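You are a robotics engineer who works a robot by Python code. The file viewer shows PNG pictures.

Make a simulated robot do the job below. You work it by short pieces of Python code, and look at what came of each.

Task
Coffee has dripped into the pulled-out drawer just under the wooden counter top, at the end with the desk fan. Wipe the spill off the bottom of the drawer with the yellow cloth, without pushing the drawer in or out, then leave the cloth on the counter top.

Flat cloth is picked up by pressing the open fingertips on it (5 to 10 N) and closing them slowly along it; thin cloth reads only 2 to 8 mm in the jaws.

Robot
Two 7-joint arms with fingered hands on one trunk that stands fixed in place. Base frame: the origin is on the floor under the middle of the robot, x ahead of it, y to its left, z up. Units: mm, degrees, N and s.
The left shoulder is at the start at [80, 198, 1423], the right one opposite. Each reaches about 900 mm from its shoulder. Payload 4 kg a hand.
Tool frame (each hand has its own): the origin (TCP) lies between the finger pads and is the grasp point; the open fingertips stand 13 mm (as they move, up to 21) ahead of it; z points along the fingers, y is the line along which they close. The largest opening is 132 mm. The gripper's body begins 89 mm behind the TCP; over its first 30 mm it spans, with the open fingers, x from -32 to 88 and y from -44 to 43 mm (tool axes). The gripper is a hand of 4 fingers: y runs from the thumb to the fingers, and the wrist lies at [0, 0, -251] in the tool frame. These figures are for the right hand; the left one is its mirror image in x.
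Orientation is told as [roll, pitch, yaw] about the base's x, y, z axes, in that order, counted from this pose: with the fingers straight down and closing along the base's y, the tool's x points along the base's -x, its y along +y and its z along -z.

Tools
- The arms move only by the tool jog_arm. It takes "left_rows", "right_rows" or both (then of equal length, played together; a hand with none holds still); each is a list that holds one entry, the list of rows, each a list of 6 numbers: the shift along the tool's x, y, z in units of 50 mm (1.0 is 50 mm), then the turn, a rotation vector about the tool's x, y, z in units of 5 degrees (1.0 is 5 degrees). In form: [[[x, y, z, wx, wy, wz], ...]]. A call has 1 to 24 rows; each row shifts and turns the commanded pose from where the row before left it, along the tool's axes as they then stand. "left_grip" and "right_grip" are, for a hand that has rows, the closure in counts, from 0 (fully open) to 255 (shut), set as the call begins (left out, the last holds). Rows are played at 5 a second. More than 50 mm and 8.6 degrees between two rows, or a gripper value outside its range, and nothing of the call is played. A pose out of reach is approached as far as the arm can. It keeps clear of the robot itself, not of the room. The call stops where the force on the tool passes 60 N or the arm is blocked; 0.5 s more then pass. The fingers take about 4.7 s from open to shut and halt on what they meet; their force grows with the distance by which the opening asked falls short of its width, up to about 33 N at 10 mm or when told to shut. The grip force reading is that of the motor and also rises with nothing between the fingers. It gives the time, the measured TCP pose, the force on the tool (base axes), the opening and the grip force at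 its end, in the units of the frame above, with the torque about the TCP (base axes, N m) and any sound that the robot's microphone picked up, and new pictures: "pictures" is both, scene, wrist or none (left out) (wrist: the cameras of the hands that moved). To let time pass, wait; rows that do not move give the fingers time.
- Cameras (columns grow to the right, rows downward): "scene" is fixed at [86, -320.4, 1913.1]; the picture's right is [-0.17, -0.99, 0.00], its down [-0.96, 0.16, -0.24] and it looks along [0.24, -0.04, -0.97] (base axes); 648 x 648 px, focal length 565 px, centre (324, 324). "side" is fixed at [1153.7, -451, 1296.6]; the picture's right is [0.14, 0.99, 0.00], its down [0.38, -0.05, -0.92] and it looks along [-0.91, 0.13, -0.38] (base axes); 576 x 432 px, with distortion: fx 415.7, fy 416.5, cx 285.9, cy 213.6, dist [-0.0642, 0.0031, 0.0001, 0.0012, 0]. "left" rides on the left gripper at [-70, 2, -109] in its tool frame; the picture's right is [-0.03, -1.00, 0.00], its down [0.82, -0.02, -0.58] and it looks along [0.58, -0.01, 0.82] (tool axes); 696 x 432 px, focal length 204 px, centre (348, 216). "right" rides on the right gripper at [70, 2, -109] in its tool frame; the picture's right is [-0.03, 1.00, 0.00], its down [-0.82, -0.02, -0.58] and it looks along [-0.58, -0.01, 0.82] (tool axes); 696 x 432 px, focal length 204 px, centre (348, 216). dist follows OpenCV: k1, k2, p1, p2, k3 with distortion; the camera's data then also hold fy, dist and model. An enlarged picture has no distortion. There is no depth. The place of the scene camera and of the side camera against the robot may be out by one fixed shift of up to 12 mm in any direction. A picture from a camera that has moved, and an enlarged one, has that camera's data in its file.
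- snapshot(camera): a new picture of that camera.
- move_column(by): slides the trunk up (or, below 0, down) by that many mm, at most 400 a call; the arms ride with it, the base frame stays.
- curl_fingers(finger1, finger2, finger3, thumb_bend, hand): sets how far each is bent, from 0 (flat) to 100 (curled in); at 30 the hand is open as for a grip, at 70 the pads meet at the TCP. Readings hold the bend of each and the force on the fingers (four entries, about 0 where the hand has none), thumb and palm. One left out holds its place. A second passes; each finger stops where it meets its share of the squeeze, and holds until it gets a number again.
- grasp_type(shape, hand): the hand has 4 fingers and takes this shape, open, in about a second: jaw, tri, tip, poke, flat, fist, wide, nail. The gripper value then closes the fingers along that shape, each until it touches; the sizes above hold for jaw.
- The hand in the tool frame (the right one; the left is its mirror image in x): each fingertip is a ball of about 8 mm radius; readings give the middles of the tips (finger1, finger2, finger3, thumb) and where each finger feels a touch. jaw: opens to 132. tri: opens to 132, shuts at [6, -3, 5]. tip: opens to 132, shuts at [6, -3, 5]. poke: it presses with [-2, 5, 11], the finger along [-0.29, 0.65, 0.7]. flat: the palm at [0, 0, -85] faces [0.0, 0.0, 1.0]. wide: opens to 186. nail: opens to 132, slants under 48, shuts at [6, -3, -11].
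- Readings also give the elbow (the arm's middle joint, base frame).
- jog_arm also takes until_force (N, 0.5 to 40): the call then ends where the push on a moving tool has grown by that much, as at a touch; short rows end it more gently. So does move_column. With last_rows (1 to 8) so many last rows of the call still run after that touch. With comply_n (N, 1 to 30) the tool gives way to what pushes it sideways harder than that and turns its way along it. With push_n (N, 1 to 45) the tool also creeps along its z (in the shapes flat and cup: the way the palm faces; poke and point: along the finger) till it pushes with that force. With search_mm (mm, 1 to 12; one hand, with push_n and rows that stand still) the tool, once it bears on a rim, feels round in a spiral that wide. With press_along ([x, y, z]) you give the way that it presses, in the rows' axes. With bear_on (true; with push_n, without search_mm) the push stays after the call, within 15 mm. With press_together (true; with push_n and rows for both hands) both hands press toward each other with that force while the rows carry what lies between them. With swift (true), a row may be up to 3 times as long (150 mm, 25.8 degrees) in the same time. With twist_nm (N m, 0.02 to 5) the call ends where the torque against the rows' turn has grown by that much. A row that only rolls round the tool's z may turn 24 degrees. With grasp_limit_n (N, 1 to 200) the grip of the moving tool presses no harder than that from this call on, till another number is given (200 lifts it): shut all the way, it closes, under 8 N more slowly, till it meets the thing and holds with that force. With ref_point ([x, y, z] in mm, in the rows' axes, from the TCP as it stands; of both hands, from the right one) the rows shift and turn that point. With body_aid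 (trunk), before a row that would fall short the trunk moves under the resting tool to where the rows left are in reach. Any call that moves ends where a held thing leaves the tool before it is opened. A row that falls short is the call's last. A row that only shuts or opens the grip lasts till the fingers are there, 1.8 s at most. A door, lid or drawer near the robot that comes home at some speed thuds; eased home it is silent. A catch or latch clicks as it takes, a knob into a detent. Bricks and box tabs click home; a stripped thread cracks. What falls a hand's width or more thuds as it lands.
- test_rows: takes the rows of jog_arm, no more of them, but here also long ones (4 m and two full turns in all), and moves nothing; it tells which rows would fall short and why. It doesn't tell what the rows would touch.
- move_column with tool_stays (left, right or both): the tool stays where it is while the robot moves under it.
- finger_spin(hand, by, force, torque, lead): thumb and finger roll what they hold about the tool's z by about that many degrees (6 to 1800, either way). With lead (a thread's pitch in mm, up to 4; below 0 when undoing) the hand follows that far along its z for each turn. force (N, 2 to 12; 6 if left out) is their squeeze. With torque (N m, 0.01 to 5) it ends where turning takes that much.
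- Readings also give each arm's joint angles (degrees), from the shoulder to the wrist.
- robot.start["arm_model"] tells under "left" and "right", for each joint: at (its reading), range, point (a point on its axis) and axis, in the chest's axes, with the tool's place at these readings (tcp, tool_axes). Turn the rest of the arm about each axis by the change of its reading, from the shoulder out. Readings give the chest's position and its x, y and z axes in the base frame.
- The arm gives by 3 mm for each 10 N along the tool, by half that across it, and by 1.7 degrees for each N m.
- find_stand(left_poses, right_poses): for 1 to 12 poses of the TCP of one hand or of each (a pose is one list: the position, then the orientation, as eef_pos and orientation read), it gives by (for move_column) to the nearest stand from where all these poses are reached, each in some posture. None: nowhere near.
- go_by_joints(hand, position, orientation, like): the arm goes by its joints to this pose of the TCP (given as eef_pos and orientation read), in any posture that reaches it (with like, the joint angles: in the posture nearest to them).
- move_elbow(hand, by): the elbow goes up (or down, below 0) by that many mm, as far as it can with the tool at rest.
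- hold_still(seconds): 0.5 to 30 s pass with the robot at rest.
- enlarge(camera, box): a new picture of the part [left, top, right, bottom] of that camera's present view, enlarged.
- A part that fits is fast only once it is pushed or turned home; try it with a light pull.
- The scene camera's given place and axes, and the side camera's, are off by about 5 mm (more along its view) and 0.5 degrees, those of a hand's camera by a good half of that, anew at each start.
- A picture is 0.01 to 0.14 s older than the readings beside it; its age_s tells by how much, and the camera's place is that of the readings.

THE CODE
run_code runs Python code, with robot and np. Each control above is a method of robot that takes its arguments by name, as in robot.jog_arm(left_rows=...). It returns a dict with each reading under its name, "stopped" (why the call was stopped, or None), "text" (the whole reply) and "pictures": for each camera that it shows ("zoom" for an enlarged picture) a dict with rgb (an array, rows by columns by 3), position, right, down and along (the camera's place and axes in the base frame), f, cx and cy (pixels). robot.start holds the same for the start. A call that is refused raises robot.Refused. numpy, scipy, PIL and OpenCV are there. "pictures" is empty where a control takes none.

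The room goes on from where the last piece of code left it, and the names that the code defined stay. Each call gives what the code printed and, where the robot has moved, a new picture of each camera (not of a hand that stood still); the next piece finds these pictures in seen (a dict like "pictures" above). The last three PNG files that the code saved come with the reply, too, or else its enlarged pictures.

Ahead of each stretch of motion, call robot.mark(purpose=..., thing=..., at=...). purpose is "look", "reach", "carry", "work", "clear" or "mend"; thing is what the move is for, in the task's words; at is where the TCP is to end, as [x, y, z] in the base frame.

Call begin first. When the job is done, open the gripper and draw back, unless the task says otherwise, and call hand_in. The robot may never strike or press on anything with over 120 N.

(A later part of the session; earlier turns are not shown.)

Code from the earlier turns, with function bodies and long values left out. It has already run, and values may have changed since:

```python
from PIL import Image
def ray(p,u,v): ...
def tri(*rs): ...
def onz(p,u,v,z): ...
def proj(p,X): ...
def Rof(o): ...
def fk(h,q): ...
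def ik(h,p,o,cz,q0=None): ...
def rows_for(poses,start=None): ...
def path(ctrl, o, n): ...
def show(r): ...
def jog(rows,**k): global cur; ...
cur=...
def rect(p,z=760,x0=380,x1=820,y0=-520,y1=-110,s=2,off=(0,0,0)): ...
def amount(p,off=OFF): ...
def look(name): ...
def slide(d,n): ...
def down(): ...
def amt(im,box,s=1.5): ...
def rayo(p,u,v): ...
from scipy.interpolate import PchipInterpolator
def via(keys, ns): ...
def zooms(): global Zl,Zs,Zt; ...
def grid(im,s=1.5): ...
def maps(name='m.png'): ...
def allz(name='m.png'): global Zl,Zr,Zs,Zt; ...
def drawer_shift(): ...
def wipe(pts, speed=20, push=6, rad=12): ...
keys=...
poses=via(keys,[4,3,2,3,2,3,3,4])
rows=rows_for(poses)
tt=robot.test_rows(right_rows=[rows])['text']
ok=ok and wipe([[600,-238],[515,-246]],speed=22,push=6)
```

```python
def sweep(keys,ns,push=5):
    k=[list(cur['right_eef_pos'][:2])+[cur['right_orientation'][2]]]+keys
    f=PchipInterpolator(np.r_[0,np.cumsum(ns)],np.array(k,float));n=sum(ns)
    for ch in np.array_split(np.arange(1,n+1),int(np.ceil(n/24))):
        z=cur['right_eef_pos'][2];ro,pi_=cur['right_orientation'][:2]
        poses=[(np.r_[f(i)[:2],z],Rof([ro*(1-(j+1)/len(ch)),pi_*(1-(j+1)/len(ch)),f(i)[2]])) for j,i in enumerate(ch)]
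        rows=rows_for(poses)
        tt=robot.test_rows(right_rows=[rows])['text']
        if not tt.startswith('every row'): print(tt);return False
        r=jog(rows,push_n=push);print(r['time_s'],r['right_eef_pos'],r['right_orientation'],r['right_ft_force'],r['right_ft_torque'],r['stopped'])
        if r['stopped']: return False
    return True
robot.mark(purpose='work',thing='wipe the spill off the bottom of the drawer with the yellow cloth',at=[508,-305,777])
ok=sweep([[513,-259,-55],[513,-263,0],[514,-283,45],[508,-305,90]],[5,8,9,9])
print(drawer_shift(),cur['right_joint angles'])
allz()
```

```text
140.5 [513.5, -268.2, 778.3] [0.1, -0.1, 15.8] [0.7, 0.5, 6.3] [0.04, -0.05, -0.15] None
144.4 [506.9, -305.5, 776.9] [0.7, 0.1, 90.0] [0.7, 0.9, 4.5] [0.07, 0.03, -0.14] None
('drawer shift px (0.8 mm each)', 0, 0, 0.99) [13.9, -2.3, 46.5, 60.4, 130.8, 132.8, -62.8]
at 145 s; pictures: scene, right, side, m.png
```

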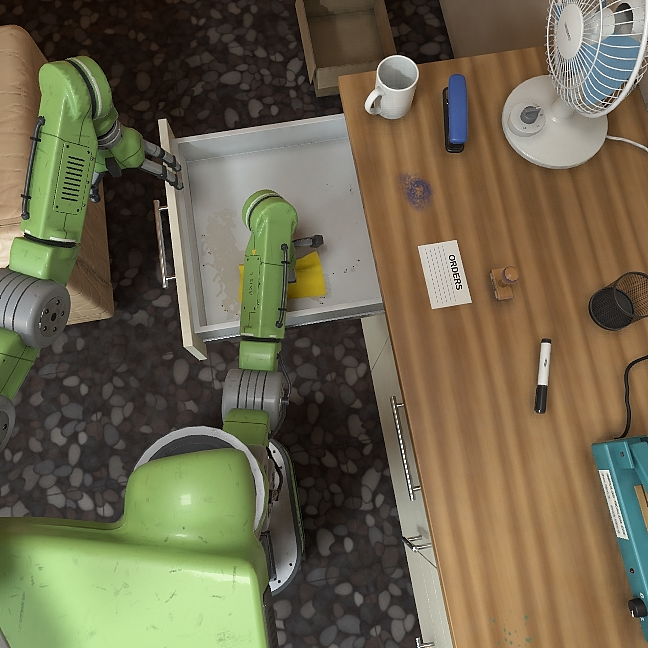

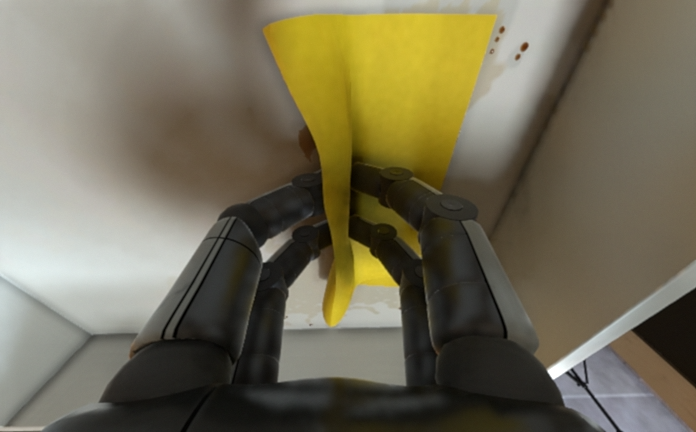

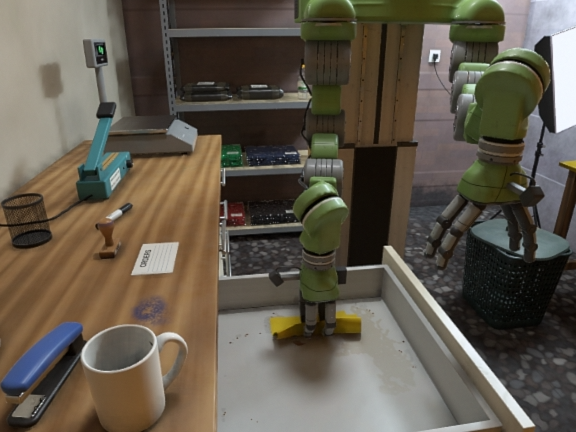

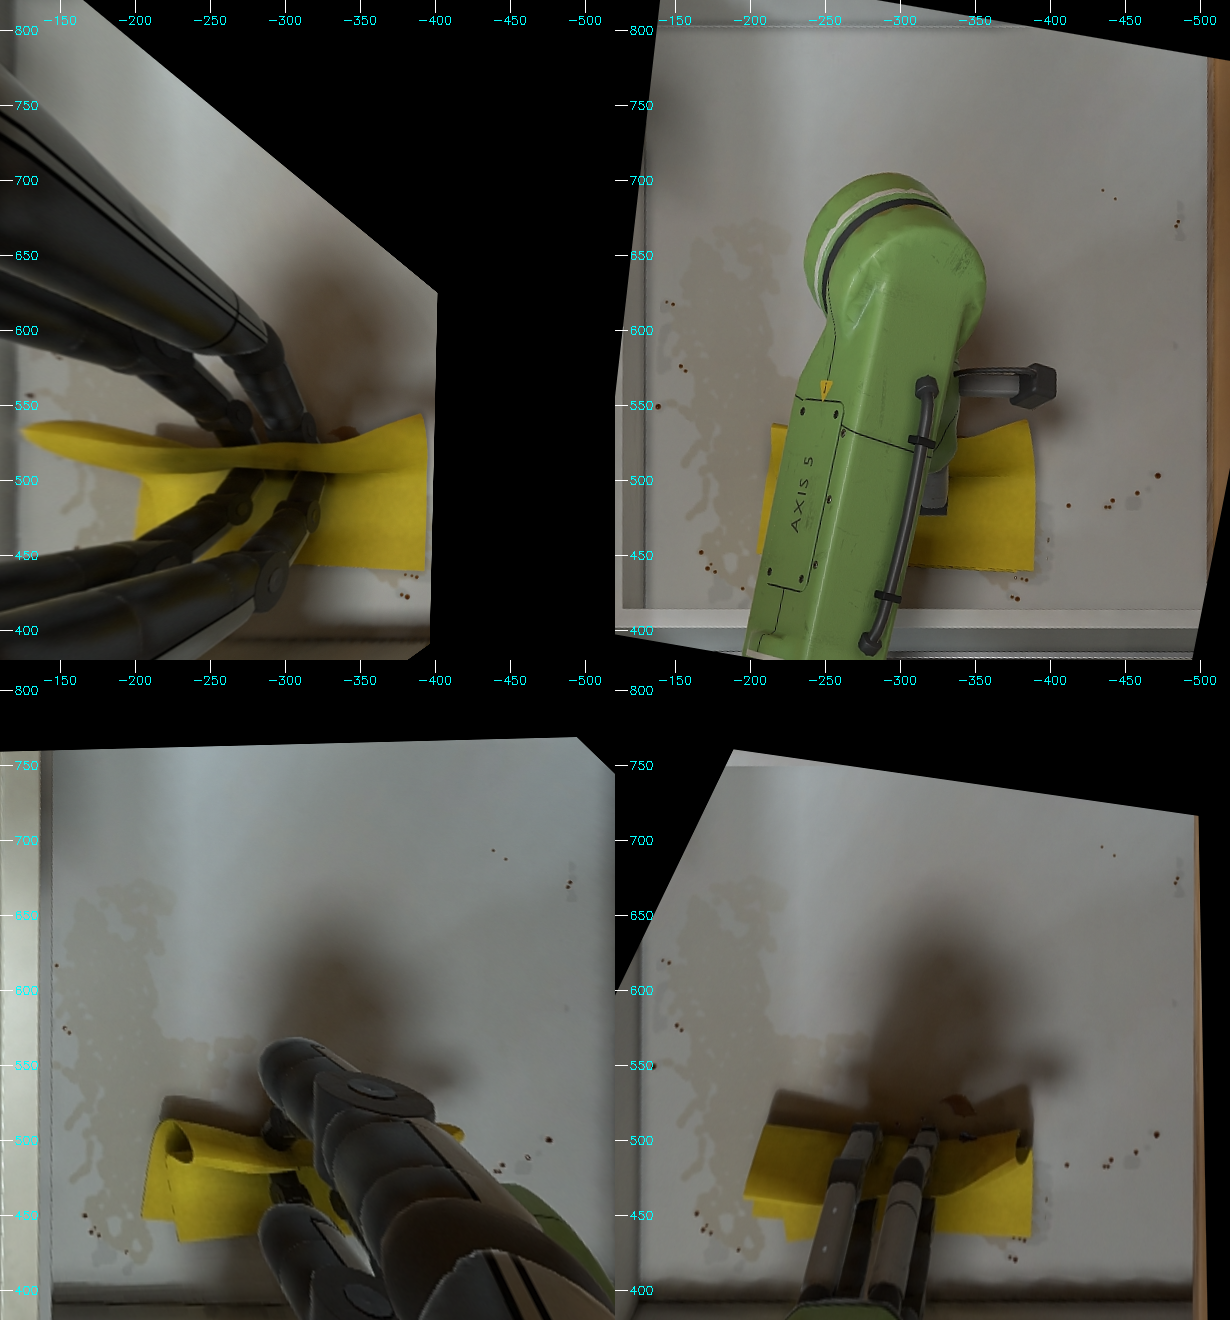

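```python
robot.mark(purpose='work',thing='wipe the spill off the bottom of the drawer with the yellow cloth',at=[660,-373,777])
ok=wipe([[468,-310],[468,-373],[660,-373]],speed=26,push=5,rad=10)
print(drawer_shift(),cur['right_joint angles'])
allz()
```

```text
149.0 [470.9, -369.4, 777.2] [0.7, 0.1, 90.0] [0.1, 0.9, 6.0] None
153.6 [568.1, -373.0, 777.6] [0.7, 0.2, 90.0] [-1.5, 0.3, 5.4] None
158.2 [661.7, -372.2, 778.5] [0.7, 0.2, 90.1] [-1.7, -0.2, 6.6] None
('drawer shift px (0.8 mm each)', 0, 0, 0.89) [16.5, 63.8, -3.8, 18.9, 150.9, 95.2, -45.2]
at 159 s; pictures: scene, right, side, m.png
```

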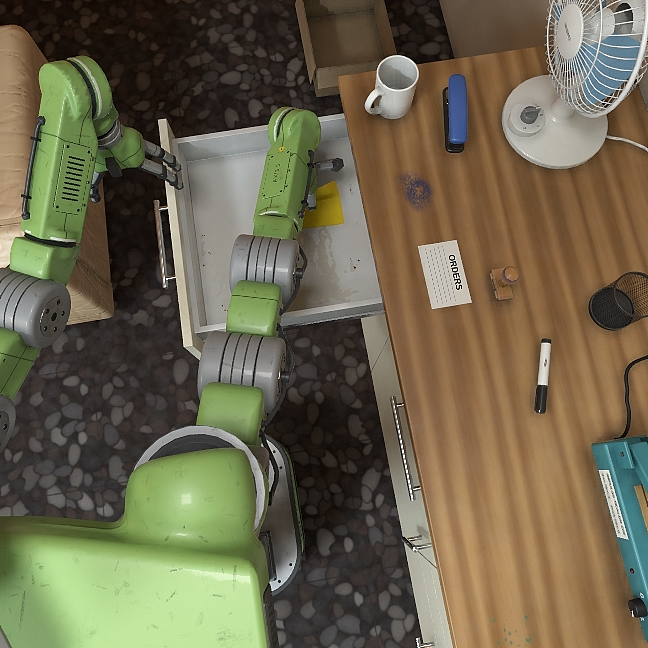

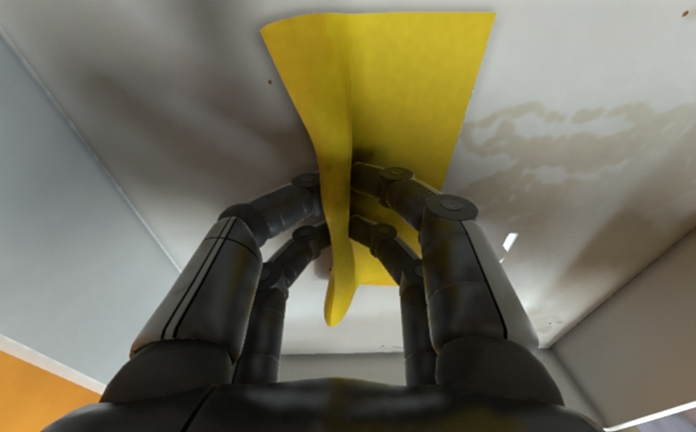

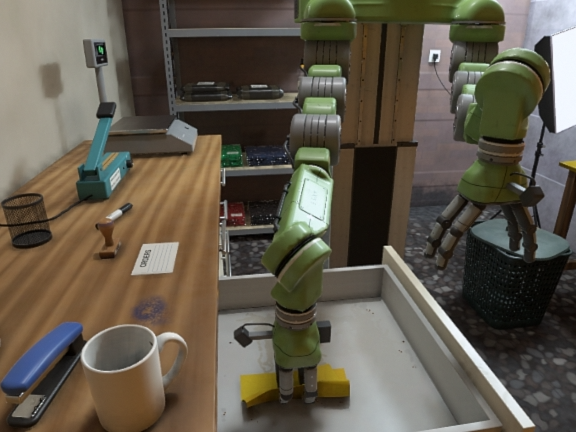

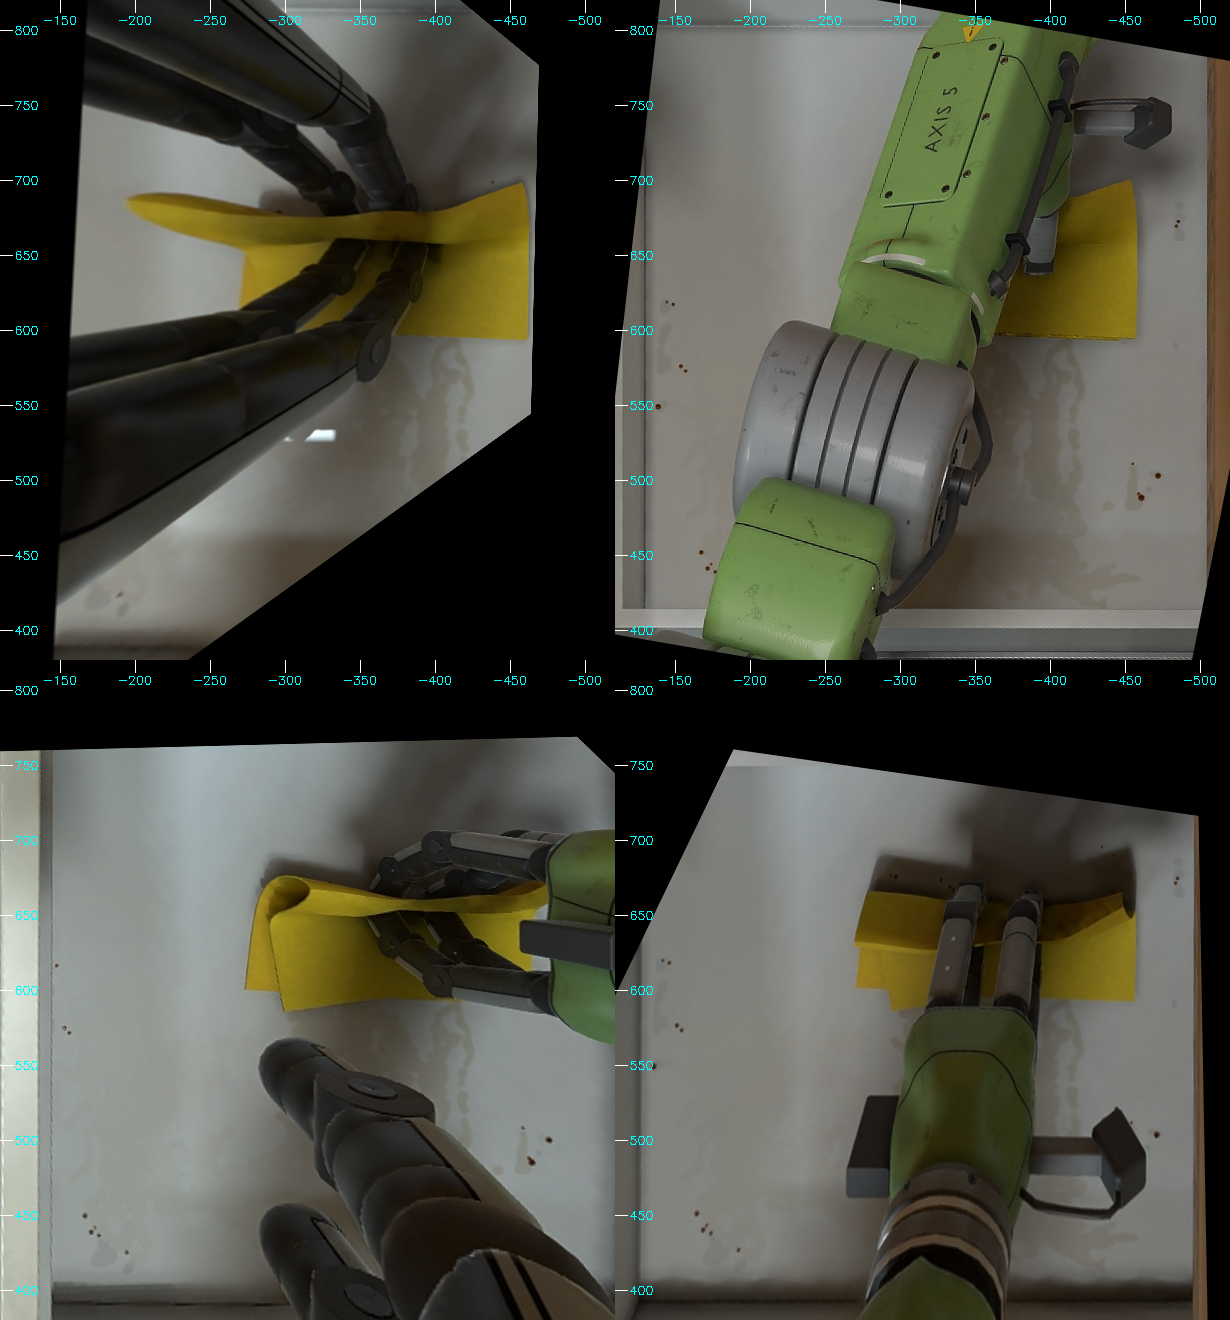

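```python
ims=[]
for box in ([325,240,375,290],[325,165,375,215],[190,225,240,275],[205,275,255,325]):
    z=robot.enlarge(camera='scene',box=box)['pictures']['zoom'];ims.append(z['rgb'])
Image.fromarray(np.vstack([np.hstack(ims[:2]),np.hstack(ims[2:])])).save('a.png');print(1230/z['f'],'mm/px')
Image.fromarray(robot.enlarge(camera='left',box=[380,110,480,250])['pictures']['zoom']['rgb']).save('b.png')
Image.fromarray(robot.enlarge(camera='side',box=[215,360,365,432])['pictures']['zoom']['rgb']).save('c.png')
```

```text
0.1679547751044597 mm/px
at 159 s; pictures: a.png, b.png, c.png
```

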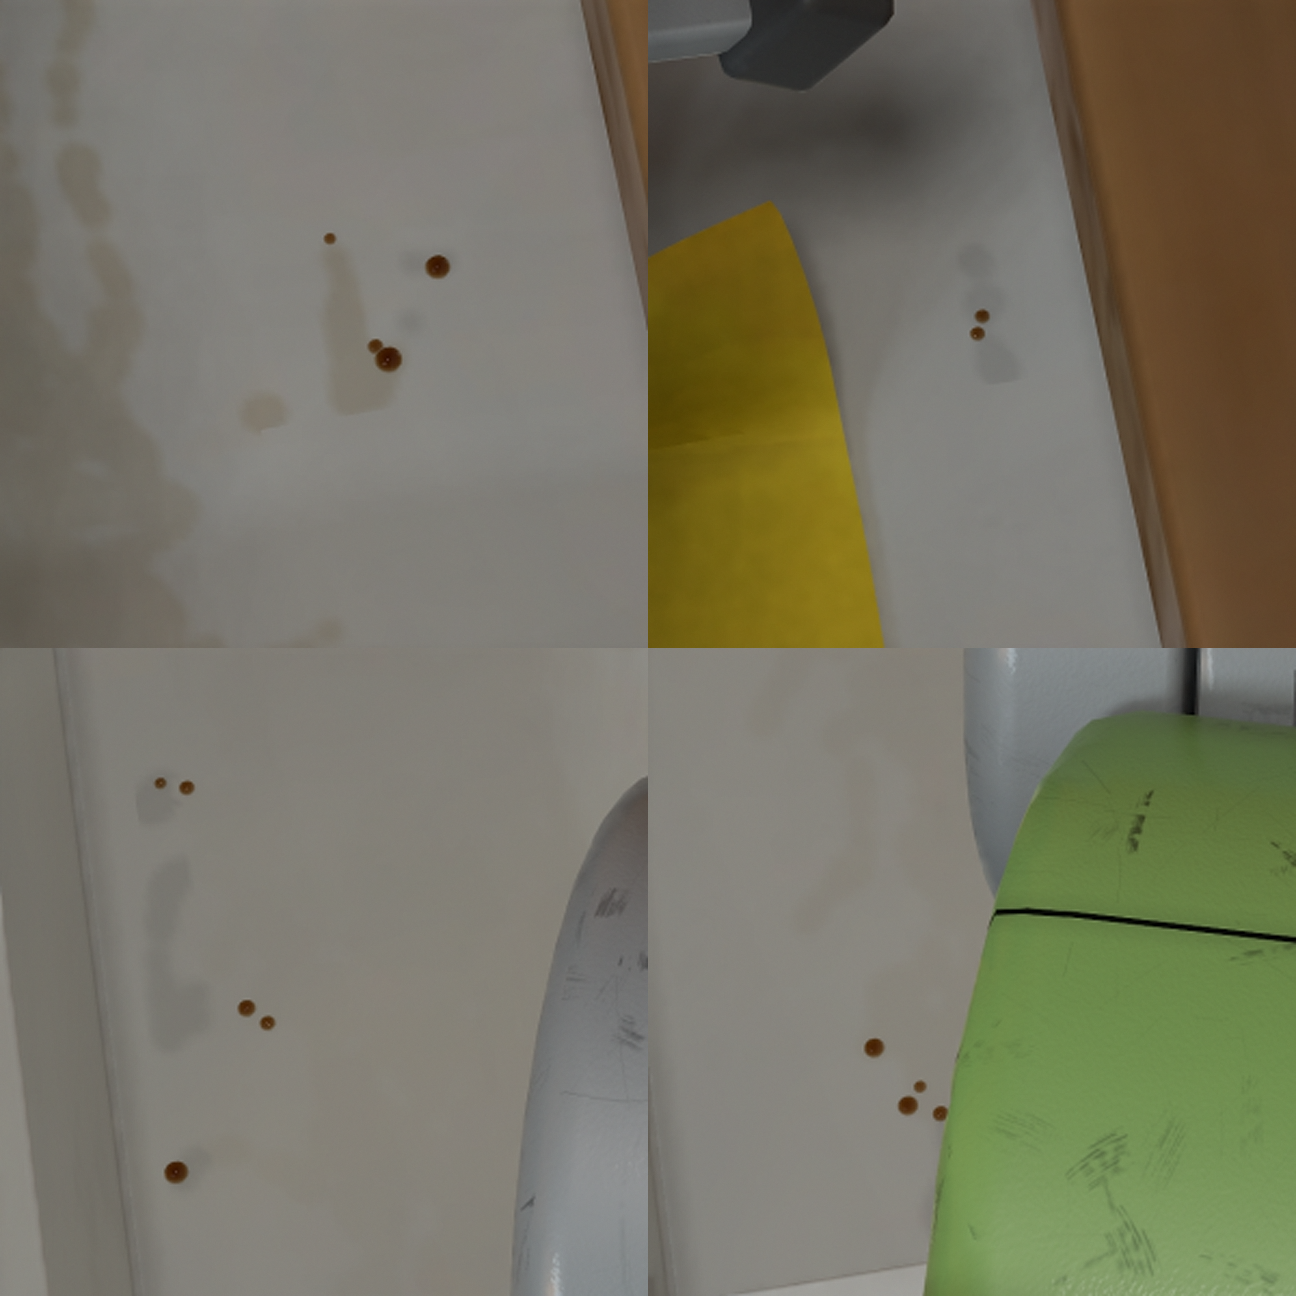

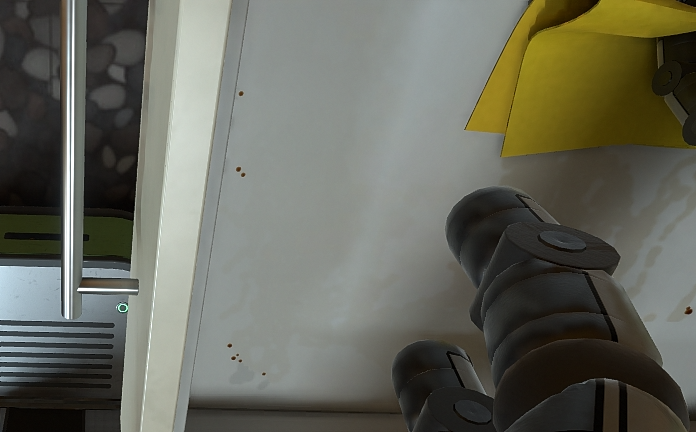

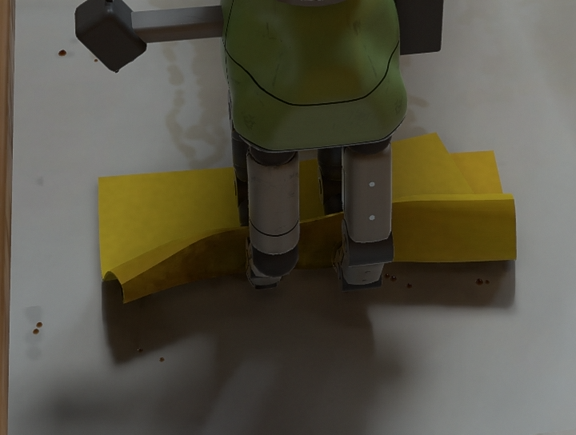

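```python
robot.mark(purpose='work',thing='wipe the spill off the bottom of the drawer with the yellow cloth',at=[470,-232,777])
ok=wipe([[676,-305],[676,-232],[470,-232]],speed=38,push=5,rad=14)
print(drawer_shift(),cur['right_joint angles'])
allz()
```

```text
163.8 [639.9, -232.3, 777.0] [0.3, 0.1, 90.4] [0.6, 0.0, 4.8] None
169.2 [468.1, -230.5, 776.7] [0.4, 0.1, 90.3] [0.5, -0.4, 5.5] None
('drawer shift px (0.8 mm each)', 0, 0, 0.99) [4.6, -13.6, 48.9, 72.2, 127.5, 137.8, -57.4]
at 170 s; pictures: scene, right, side, m.png
```

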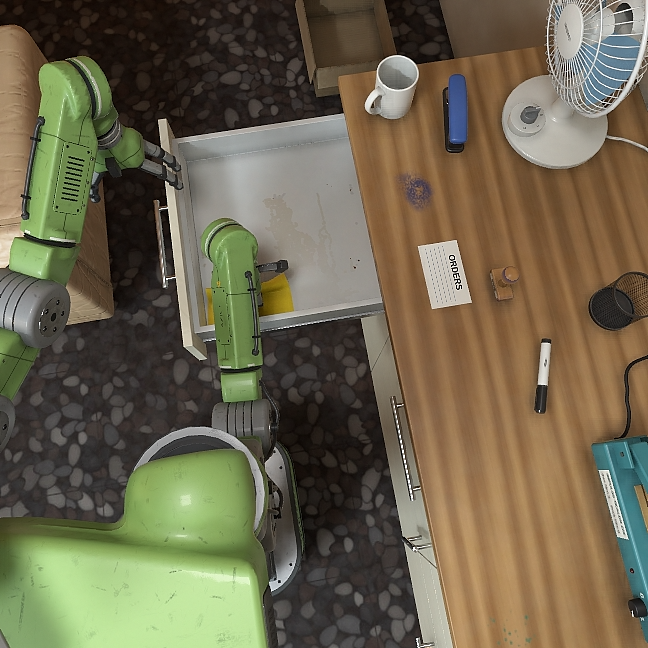

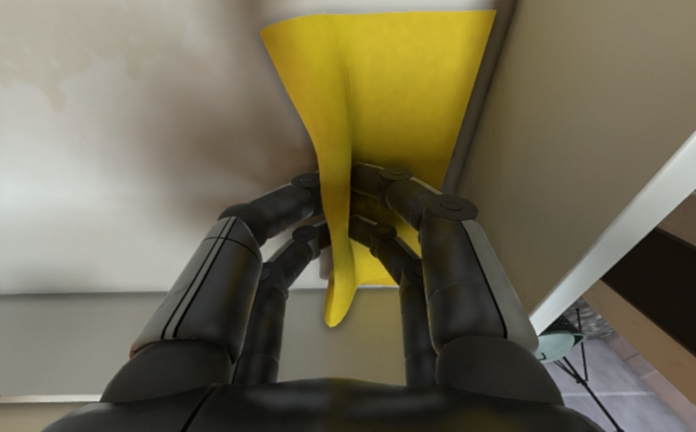

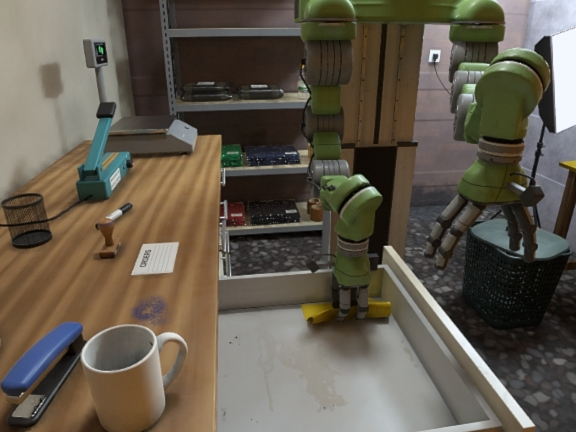

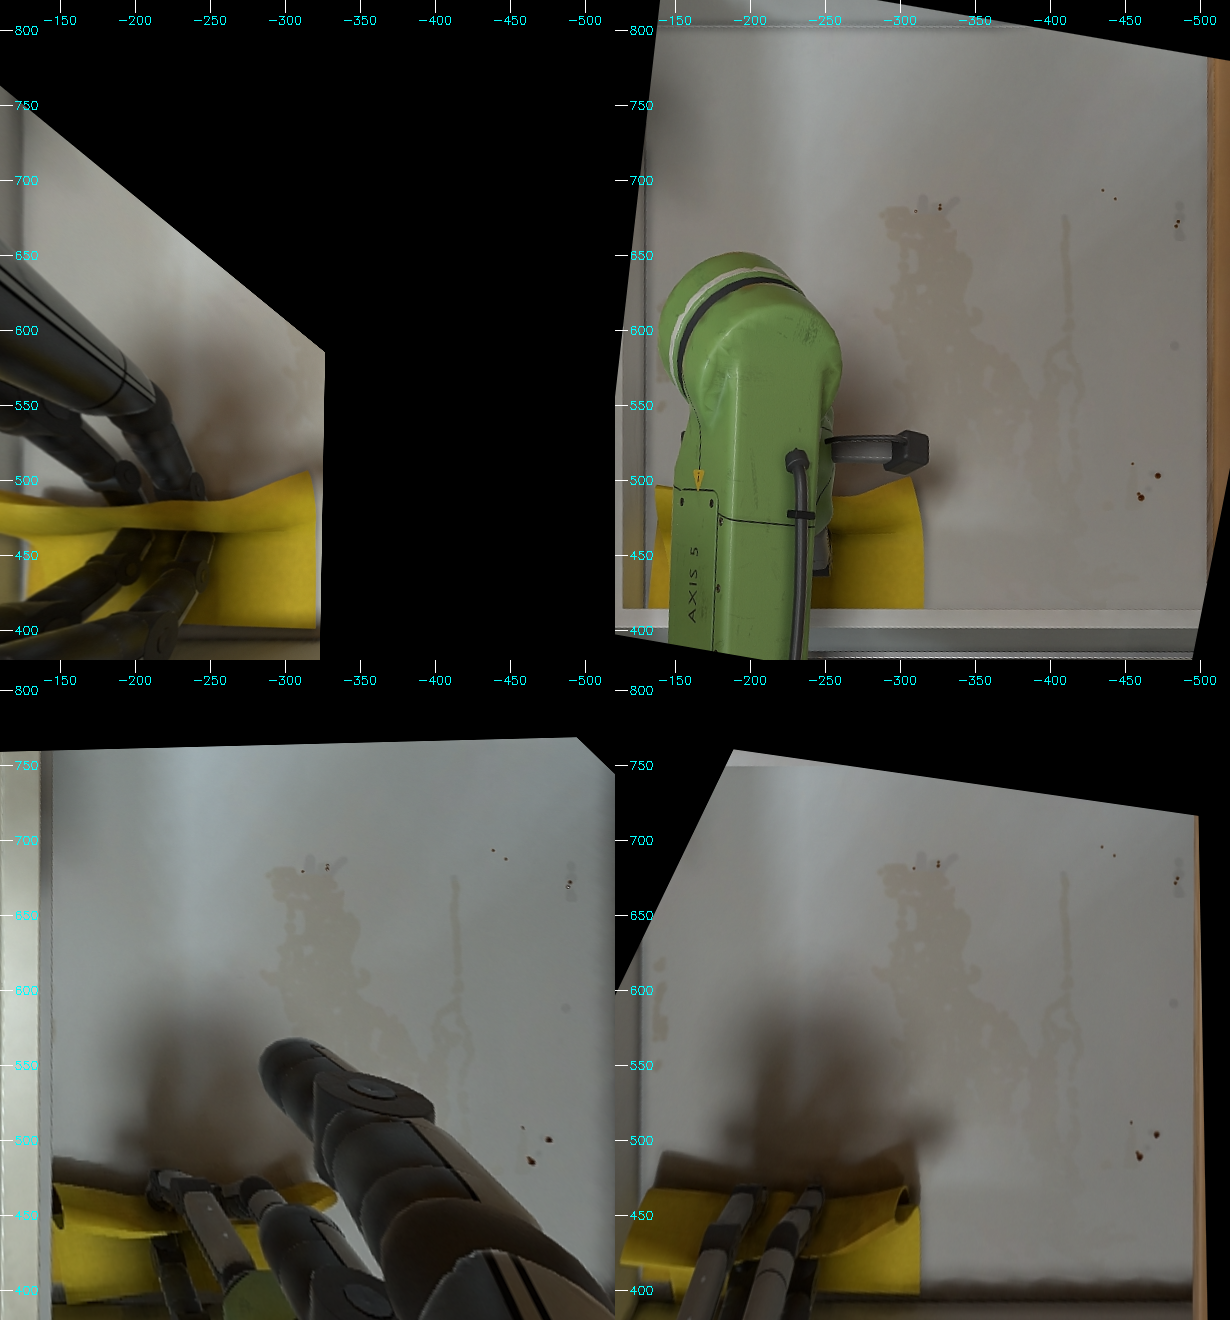

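```python
robot.mark(purpose='work',thing='wipe the spill off the bottom of the drawer with the yellow cloth',at=[470,-397,777])
ok=sweep([[520,-275,72],[558,-320,0],[565,-372,-70],[580,-397,-90]],[7,11,11,5])
ok=ok and wipe([[645,-397]],speed=32,push=5)
ok=ok and wipe([[470,-397]],speed=37,push=5)
print(drawer_shift(),cur['right_joint angles'])
allz()
```

```text
173.9 [556.4, -316.1, 777.6] [0.3, 0.0, 6.9] [0.3, 2.0, 5.2] [0.06, -0.09, 0.08] None
177.7 [581.0, -396.3, 777.5] [0.2, -0.3, -89.9] [-0.1, 0.9, 6.0] [-0.04, -0.02, 0.07] None
180.7 [644.2, -397.4, 776.3] [0.0, -0.6, -90.3] [0.0, -0.5, 4.3] None
186.4 [469.9, -397.3, 776.4] [-0.1, -0.5, -90.0] [0.6, -0.7, 6.5] None
('drawer shift px (0.8 mm each)', 0, 0, 0.99) [27.0, 6.3, 24.2, 79.5, 124.4, 141.5, 97.8]
at 186 s; pictures: scene, right, side, m.png
```

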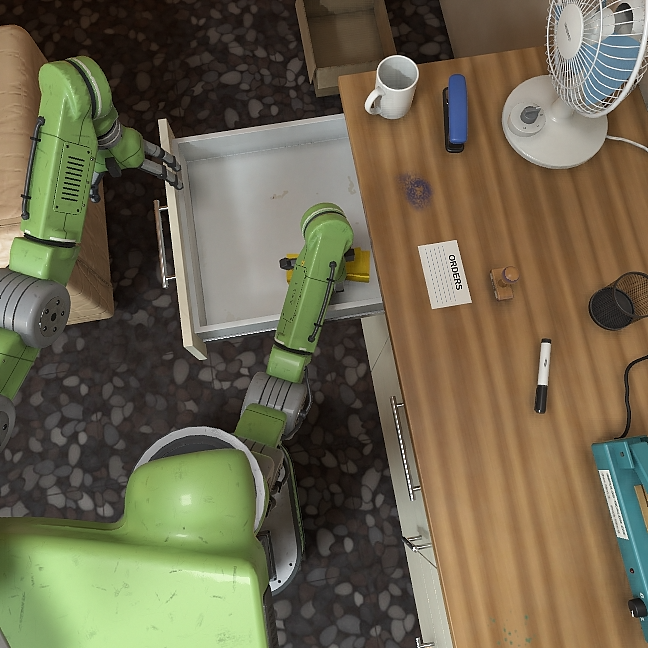

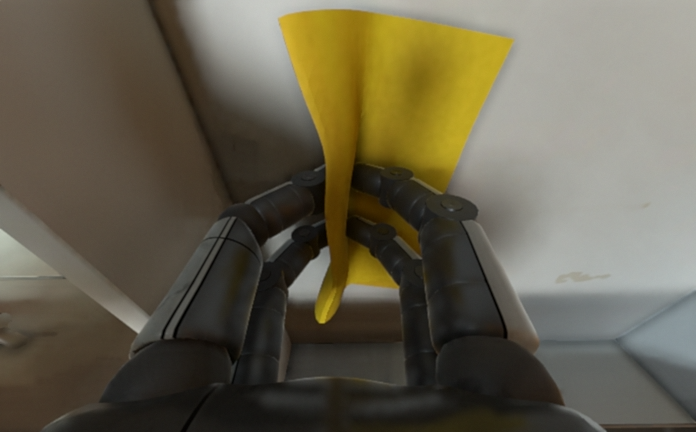

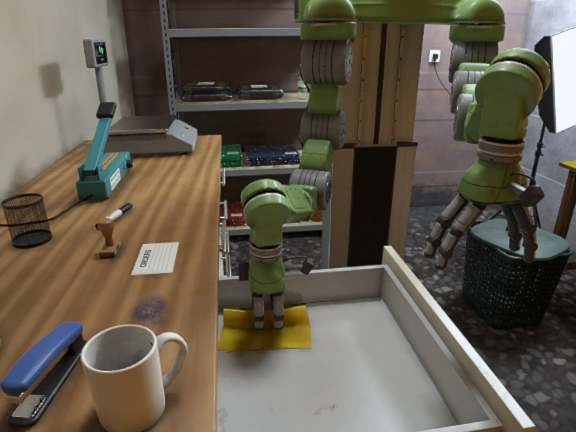

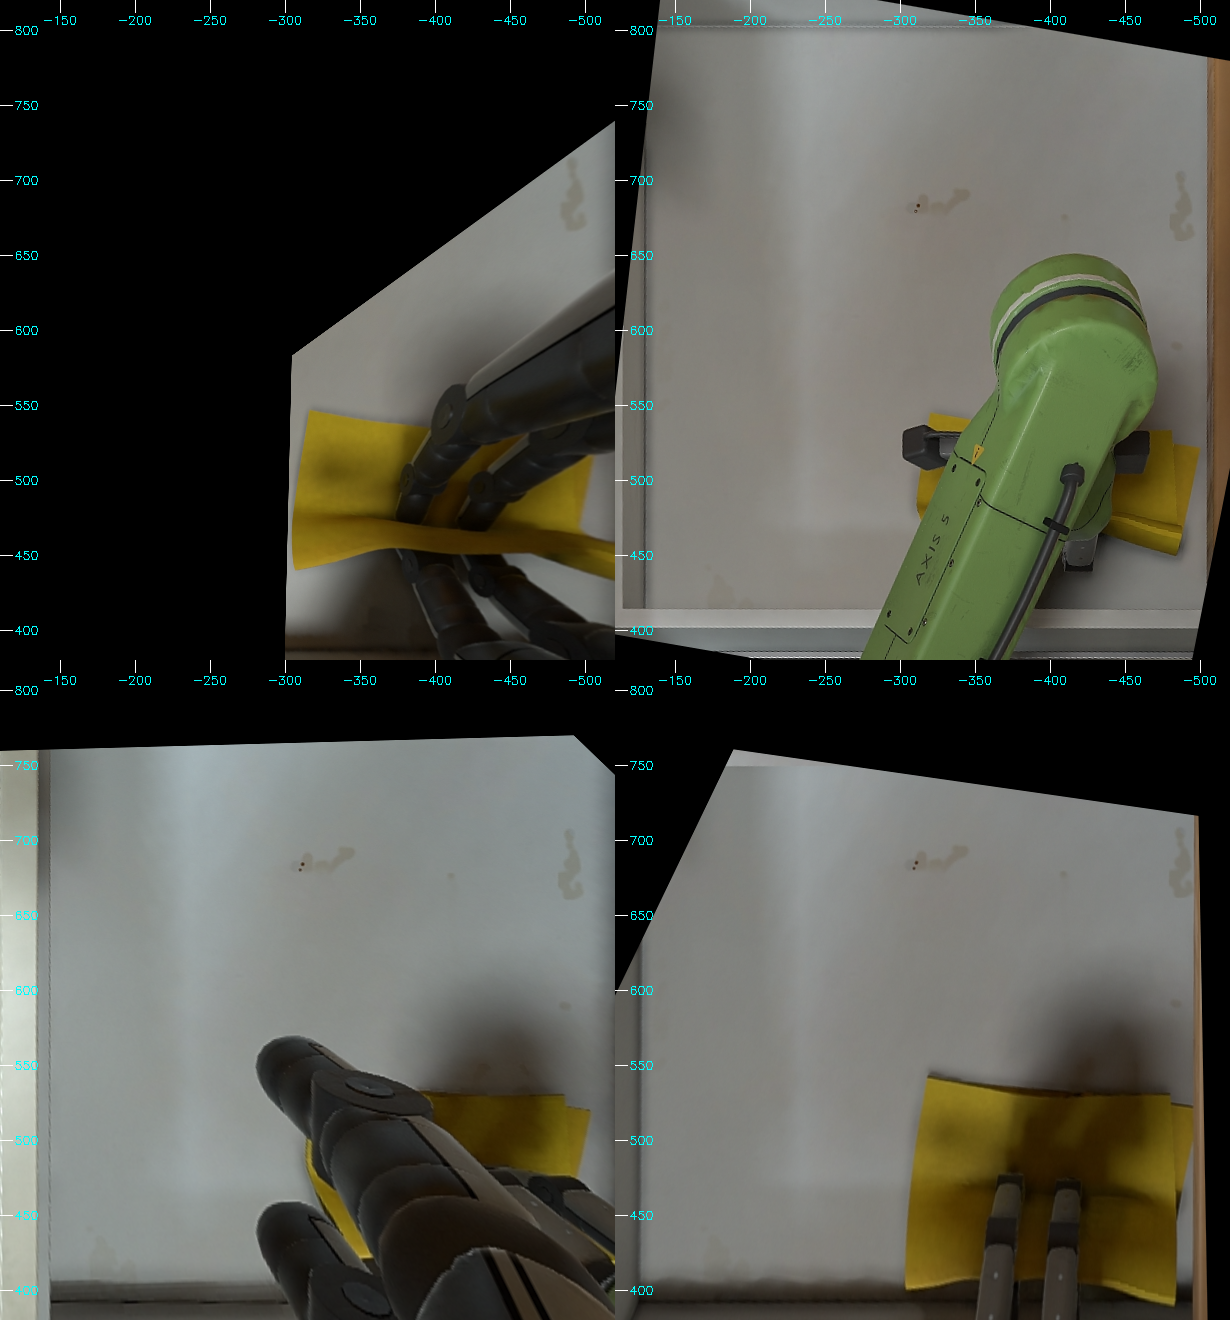

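```python
robot.mark(purpose='carry',thing='yellow cloth',at=[475,-362,1037])
rows=rows_for(path([[472,-385,815],[475,-362,862]],[14,0,-90],8))
tt=robot.test_rows(right_rows=[rows])['text'];print(tt)
if tt.startswith('every row'):
    r=jog(rows);print(r['right_eef_pos'],r['stopped'])
    Image.fromarray(robot.enlarge(camera='side',box=[210,270,450,432])['pictures']['zoom']['rgb']).save('a.png')
    Image.fromarray(robot.enlarge(camera='scene',box=[180,130,390,340])['pictures']['zoom']['rgb']).save('b.png')
    Image.fromarray(robot.enlarge(camera='left',box=[370,0,696,260])['pictures']['zoom']['rgb']).save('c.png')
```

```text
every row is in reach
right fingertips at the last pose, as now bent (base frame): [[486.0, -345.0, 857.0], [482.0, -381.0, 856.0], [471.0, -380.0, 853.0], [474.0, -343.0, 854.0]]
[474.7, -364.0, 860.2] None
at 189 s; pictures: scene, right, side, a.png, b.png, c.png
```

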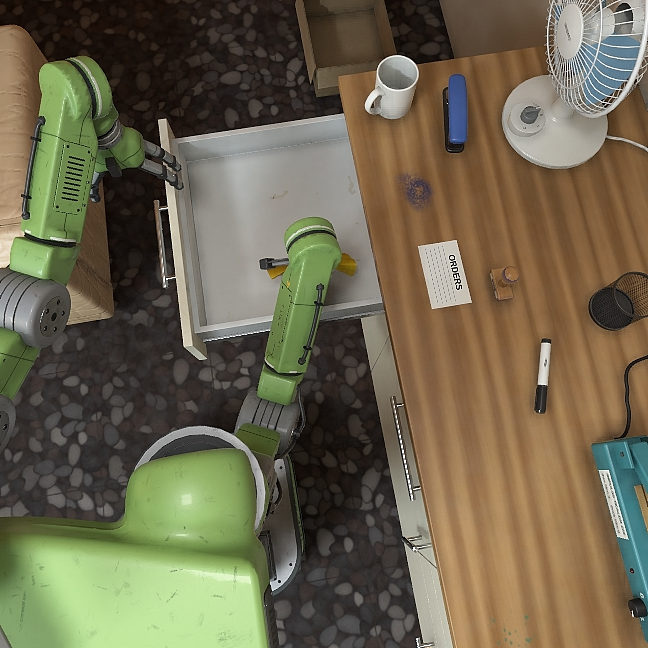

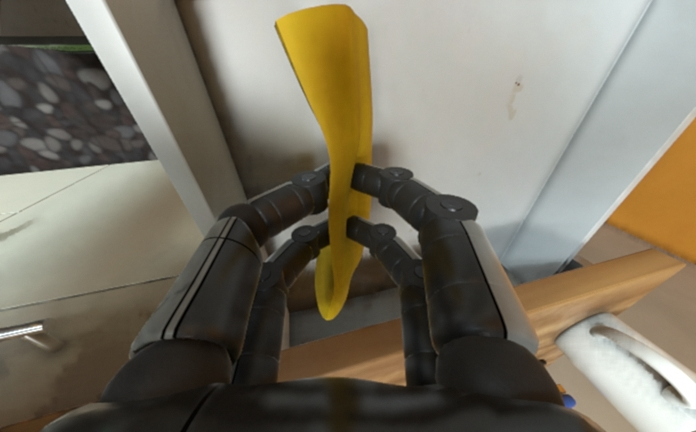

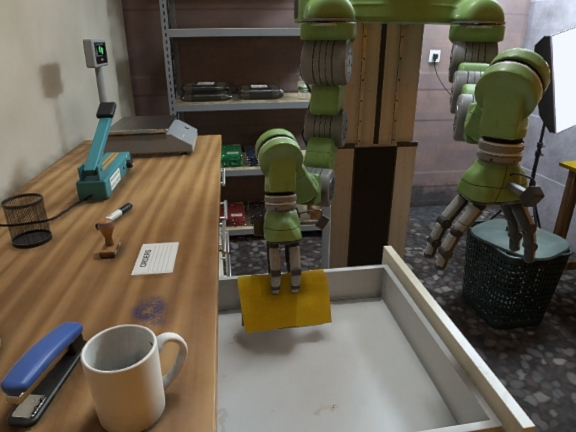

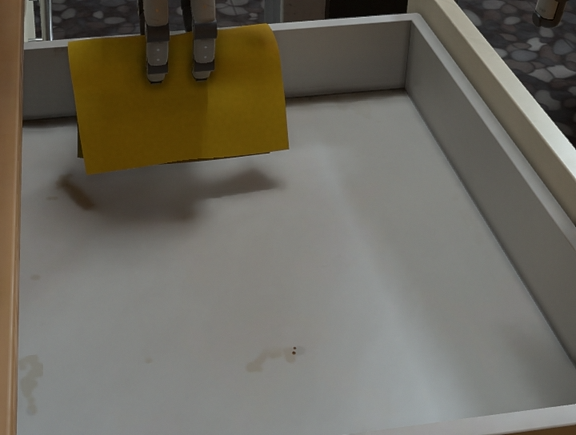

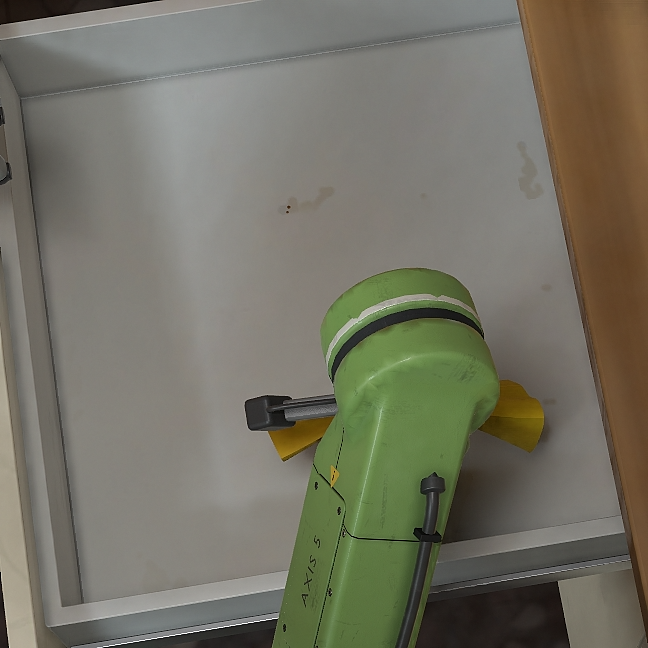

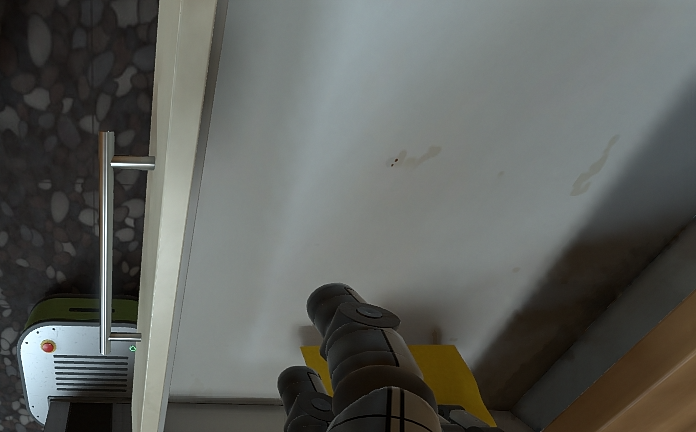

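```python
cur=r=robot.move_column(by=170);show(r)
Image.fromarray(robot.enlarge(camera='side',box=[210,270,450,432])['pictures']['zoom']['rgb']).save('a.png')
Image.fromarray(robot.enlarge(camera='left',box=[360,0,660,230])['pictures']['zoom']['rgb']).save('c.png')
print(drawer_shift())
```

```text
t 192.0 stopped None
  left_eef_pos [636.8, -75.9, 1164.9]
  right_eef_pos [474.9, -364.4, 1029.8]
  right_orientation [13.9, 0.0, -90.4]
  right_ft_force [0.9, 0.2, 0.6]
  right_ft_torque [0.0, 0.04, 0.03]
  right_width 0.0
  right_grasp_force 32.9
  right_shape jaw
  right_bend [69.0, 71.0, 71.0, 70.0]
  right_finger forces [0.0, 0.1, 0.0, 0.0, 0.1, 0.1]
  right_fingertips [[17.8, 10.0, 4.0], [-17.5, 6.1, 4.5], [-17.8, -6.3, 5.0], [19.9, -2.0, 5.7]]
  right_joint angles [26.4, -5.0, 34.9, 96.0, 125.6, 149.0, 96.3]
  right_elbow [168.4, -242.4, 1127.3]
  chest position [3.9, -0.6, 1420.4]
('drawer shift px (0.8 mm each)', 0, 0, 1.0)
at 192 s; pictures: scene, right, left, side, a.png, c.png
```

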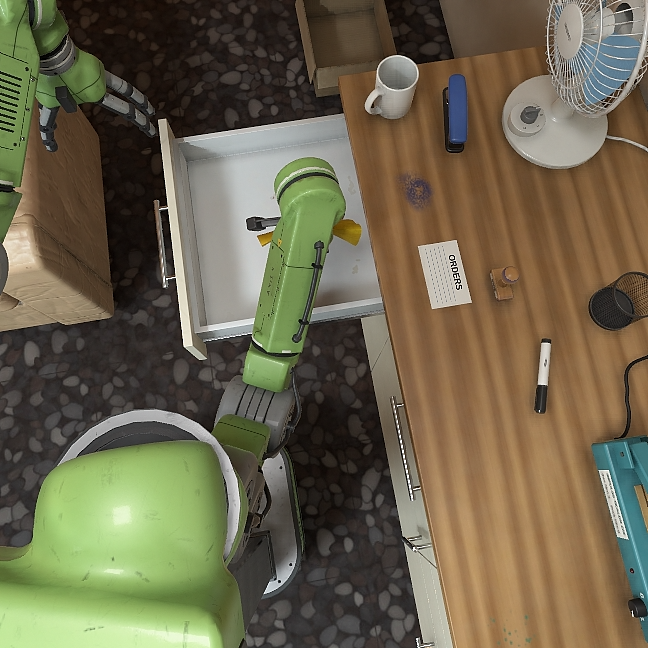

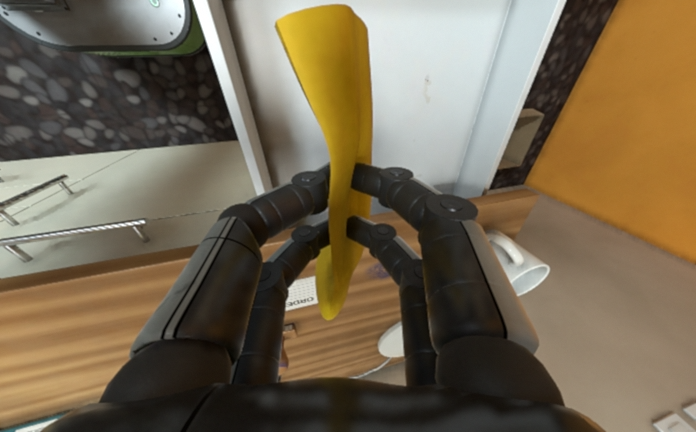

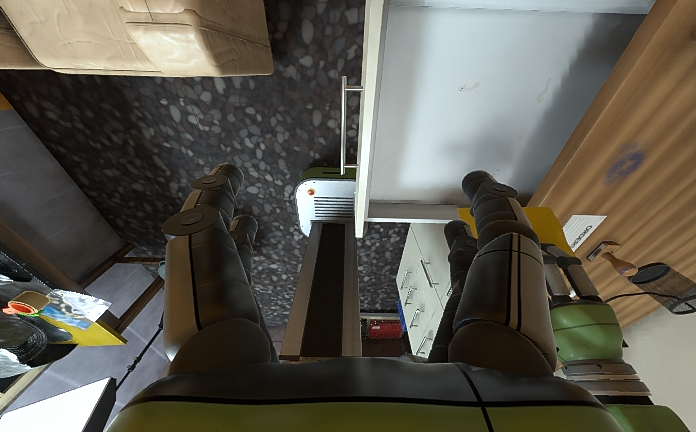

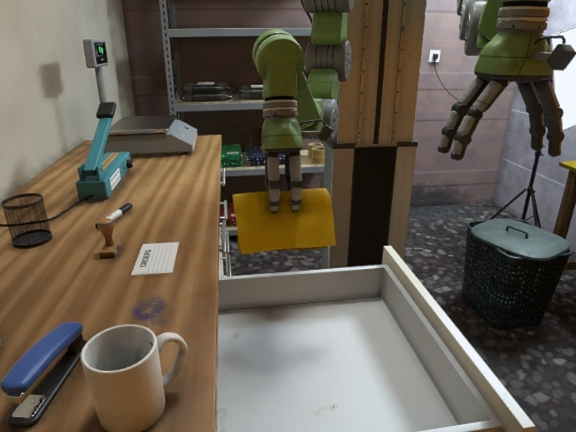

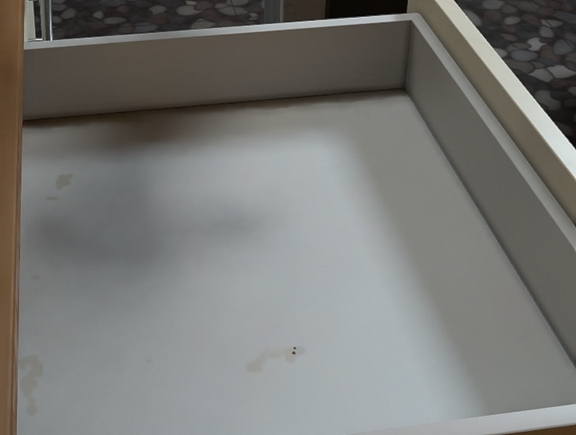

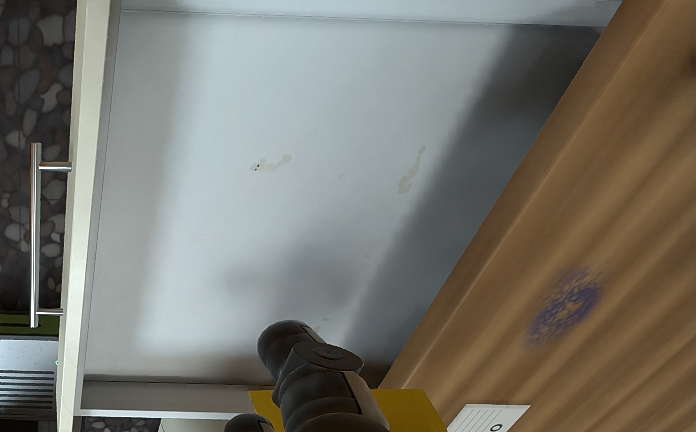

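```python
poses=via([[270,-480,1032,14],[80,-598,1008,14],[58,-602,978,14],[32,-602,948,10],[16,-602,924,3]],[8,7,3,3,3])
# ease the start
p0=np.array(cur['right_eef_pos'])
f=PchipInterpolator([-1,0,8,15,18,21,24,25],np.array([list(p0)+[14]]*2+[[270,-480,1032,14],[80,-598,1008,14],[58,-602,978,14],[32,-602,948,10]]+[[16,-602,924,3]]*2,float))
poses=[(f(i)[:3],Rof([f(i)[3],0,-90])) for i in range(1,25)]
rows=rows_for(poses);print(np.linalg.norm(np.array(rows)[:,:3],axis=1).max())
tt=robot.test_rows(right_rows=[rows])['text'];print(tt)
if tt.startswith('every row'):
    robot.mark(purpose='carry',thing='yellow cloth',at=[16,-602,924])
    r=jog(rows);show(r)
    Image.fromarray(robot.enlarge(camera='side',box=[120,130,240,230])['pictures']['zoom']['rgb']).save('a.png')
    Image.fromarray(robot.enlarge(camera='scene',box=[170,120,390,340])['pictures']['zoom']['rgb']).save('b.png')
```

```text
0.7841877875110109
every row is in reach
right fingertips at the last pose, as now bent (base frame): [[27.0, -585.0, 919.0], [23.0, -621.0, 918.0], [11.0, -621.0, 917.0], [14.0, -583.0, 917.0]]
t 197.0 stopped None
  left_eef_pos [637.6, -76.6, 1164.9]
  right_eef_pos [16.5, -601.4, 922.3]
  right_orientation [3.3, 0.0, -89.7]
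  right_ft_force [-0.2, 0.6, -0.4]
  right_ft_torque [-0.04, -0.04, 0.07]
  right_width 0.0
  right_grasp_force 33.2
  right_shape jaw
  right_bend [69.0, 71.0, 71.0, 70.0]
  right_finger forces [0.0, 0.0, 0.0, 0.0, 0.0, 0.0]
  right_fingertips [[17.8, 10.0, 4.0], [-17.5, 6.1, 4.5], [-17.8, -6.3, 5.0], [19.9, -2.0, 5.7]]
  right_joint angles [101.2, -9.4, 47.1, 64.4, 137.1, 128.9, 33.0]
  right_elbow [57.2, -300.6, 1146.7]
  chest position [1.6, -3.1, 1422.1]
at 197 s; pictures: scene, right, side, a.png, b.png
```

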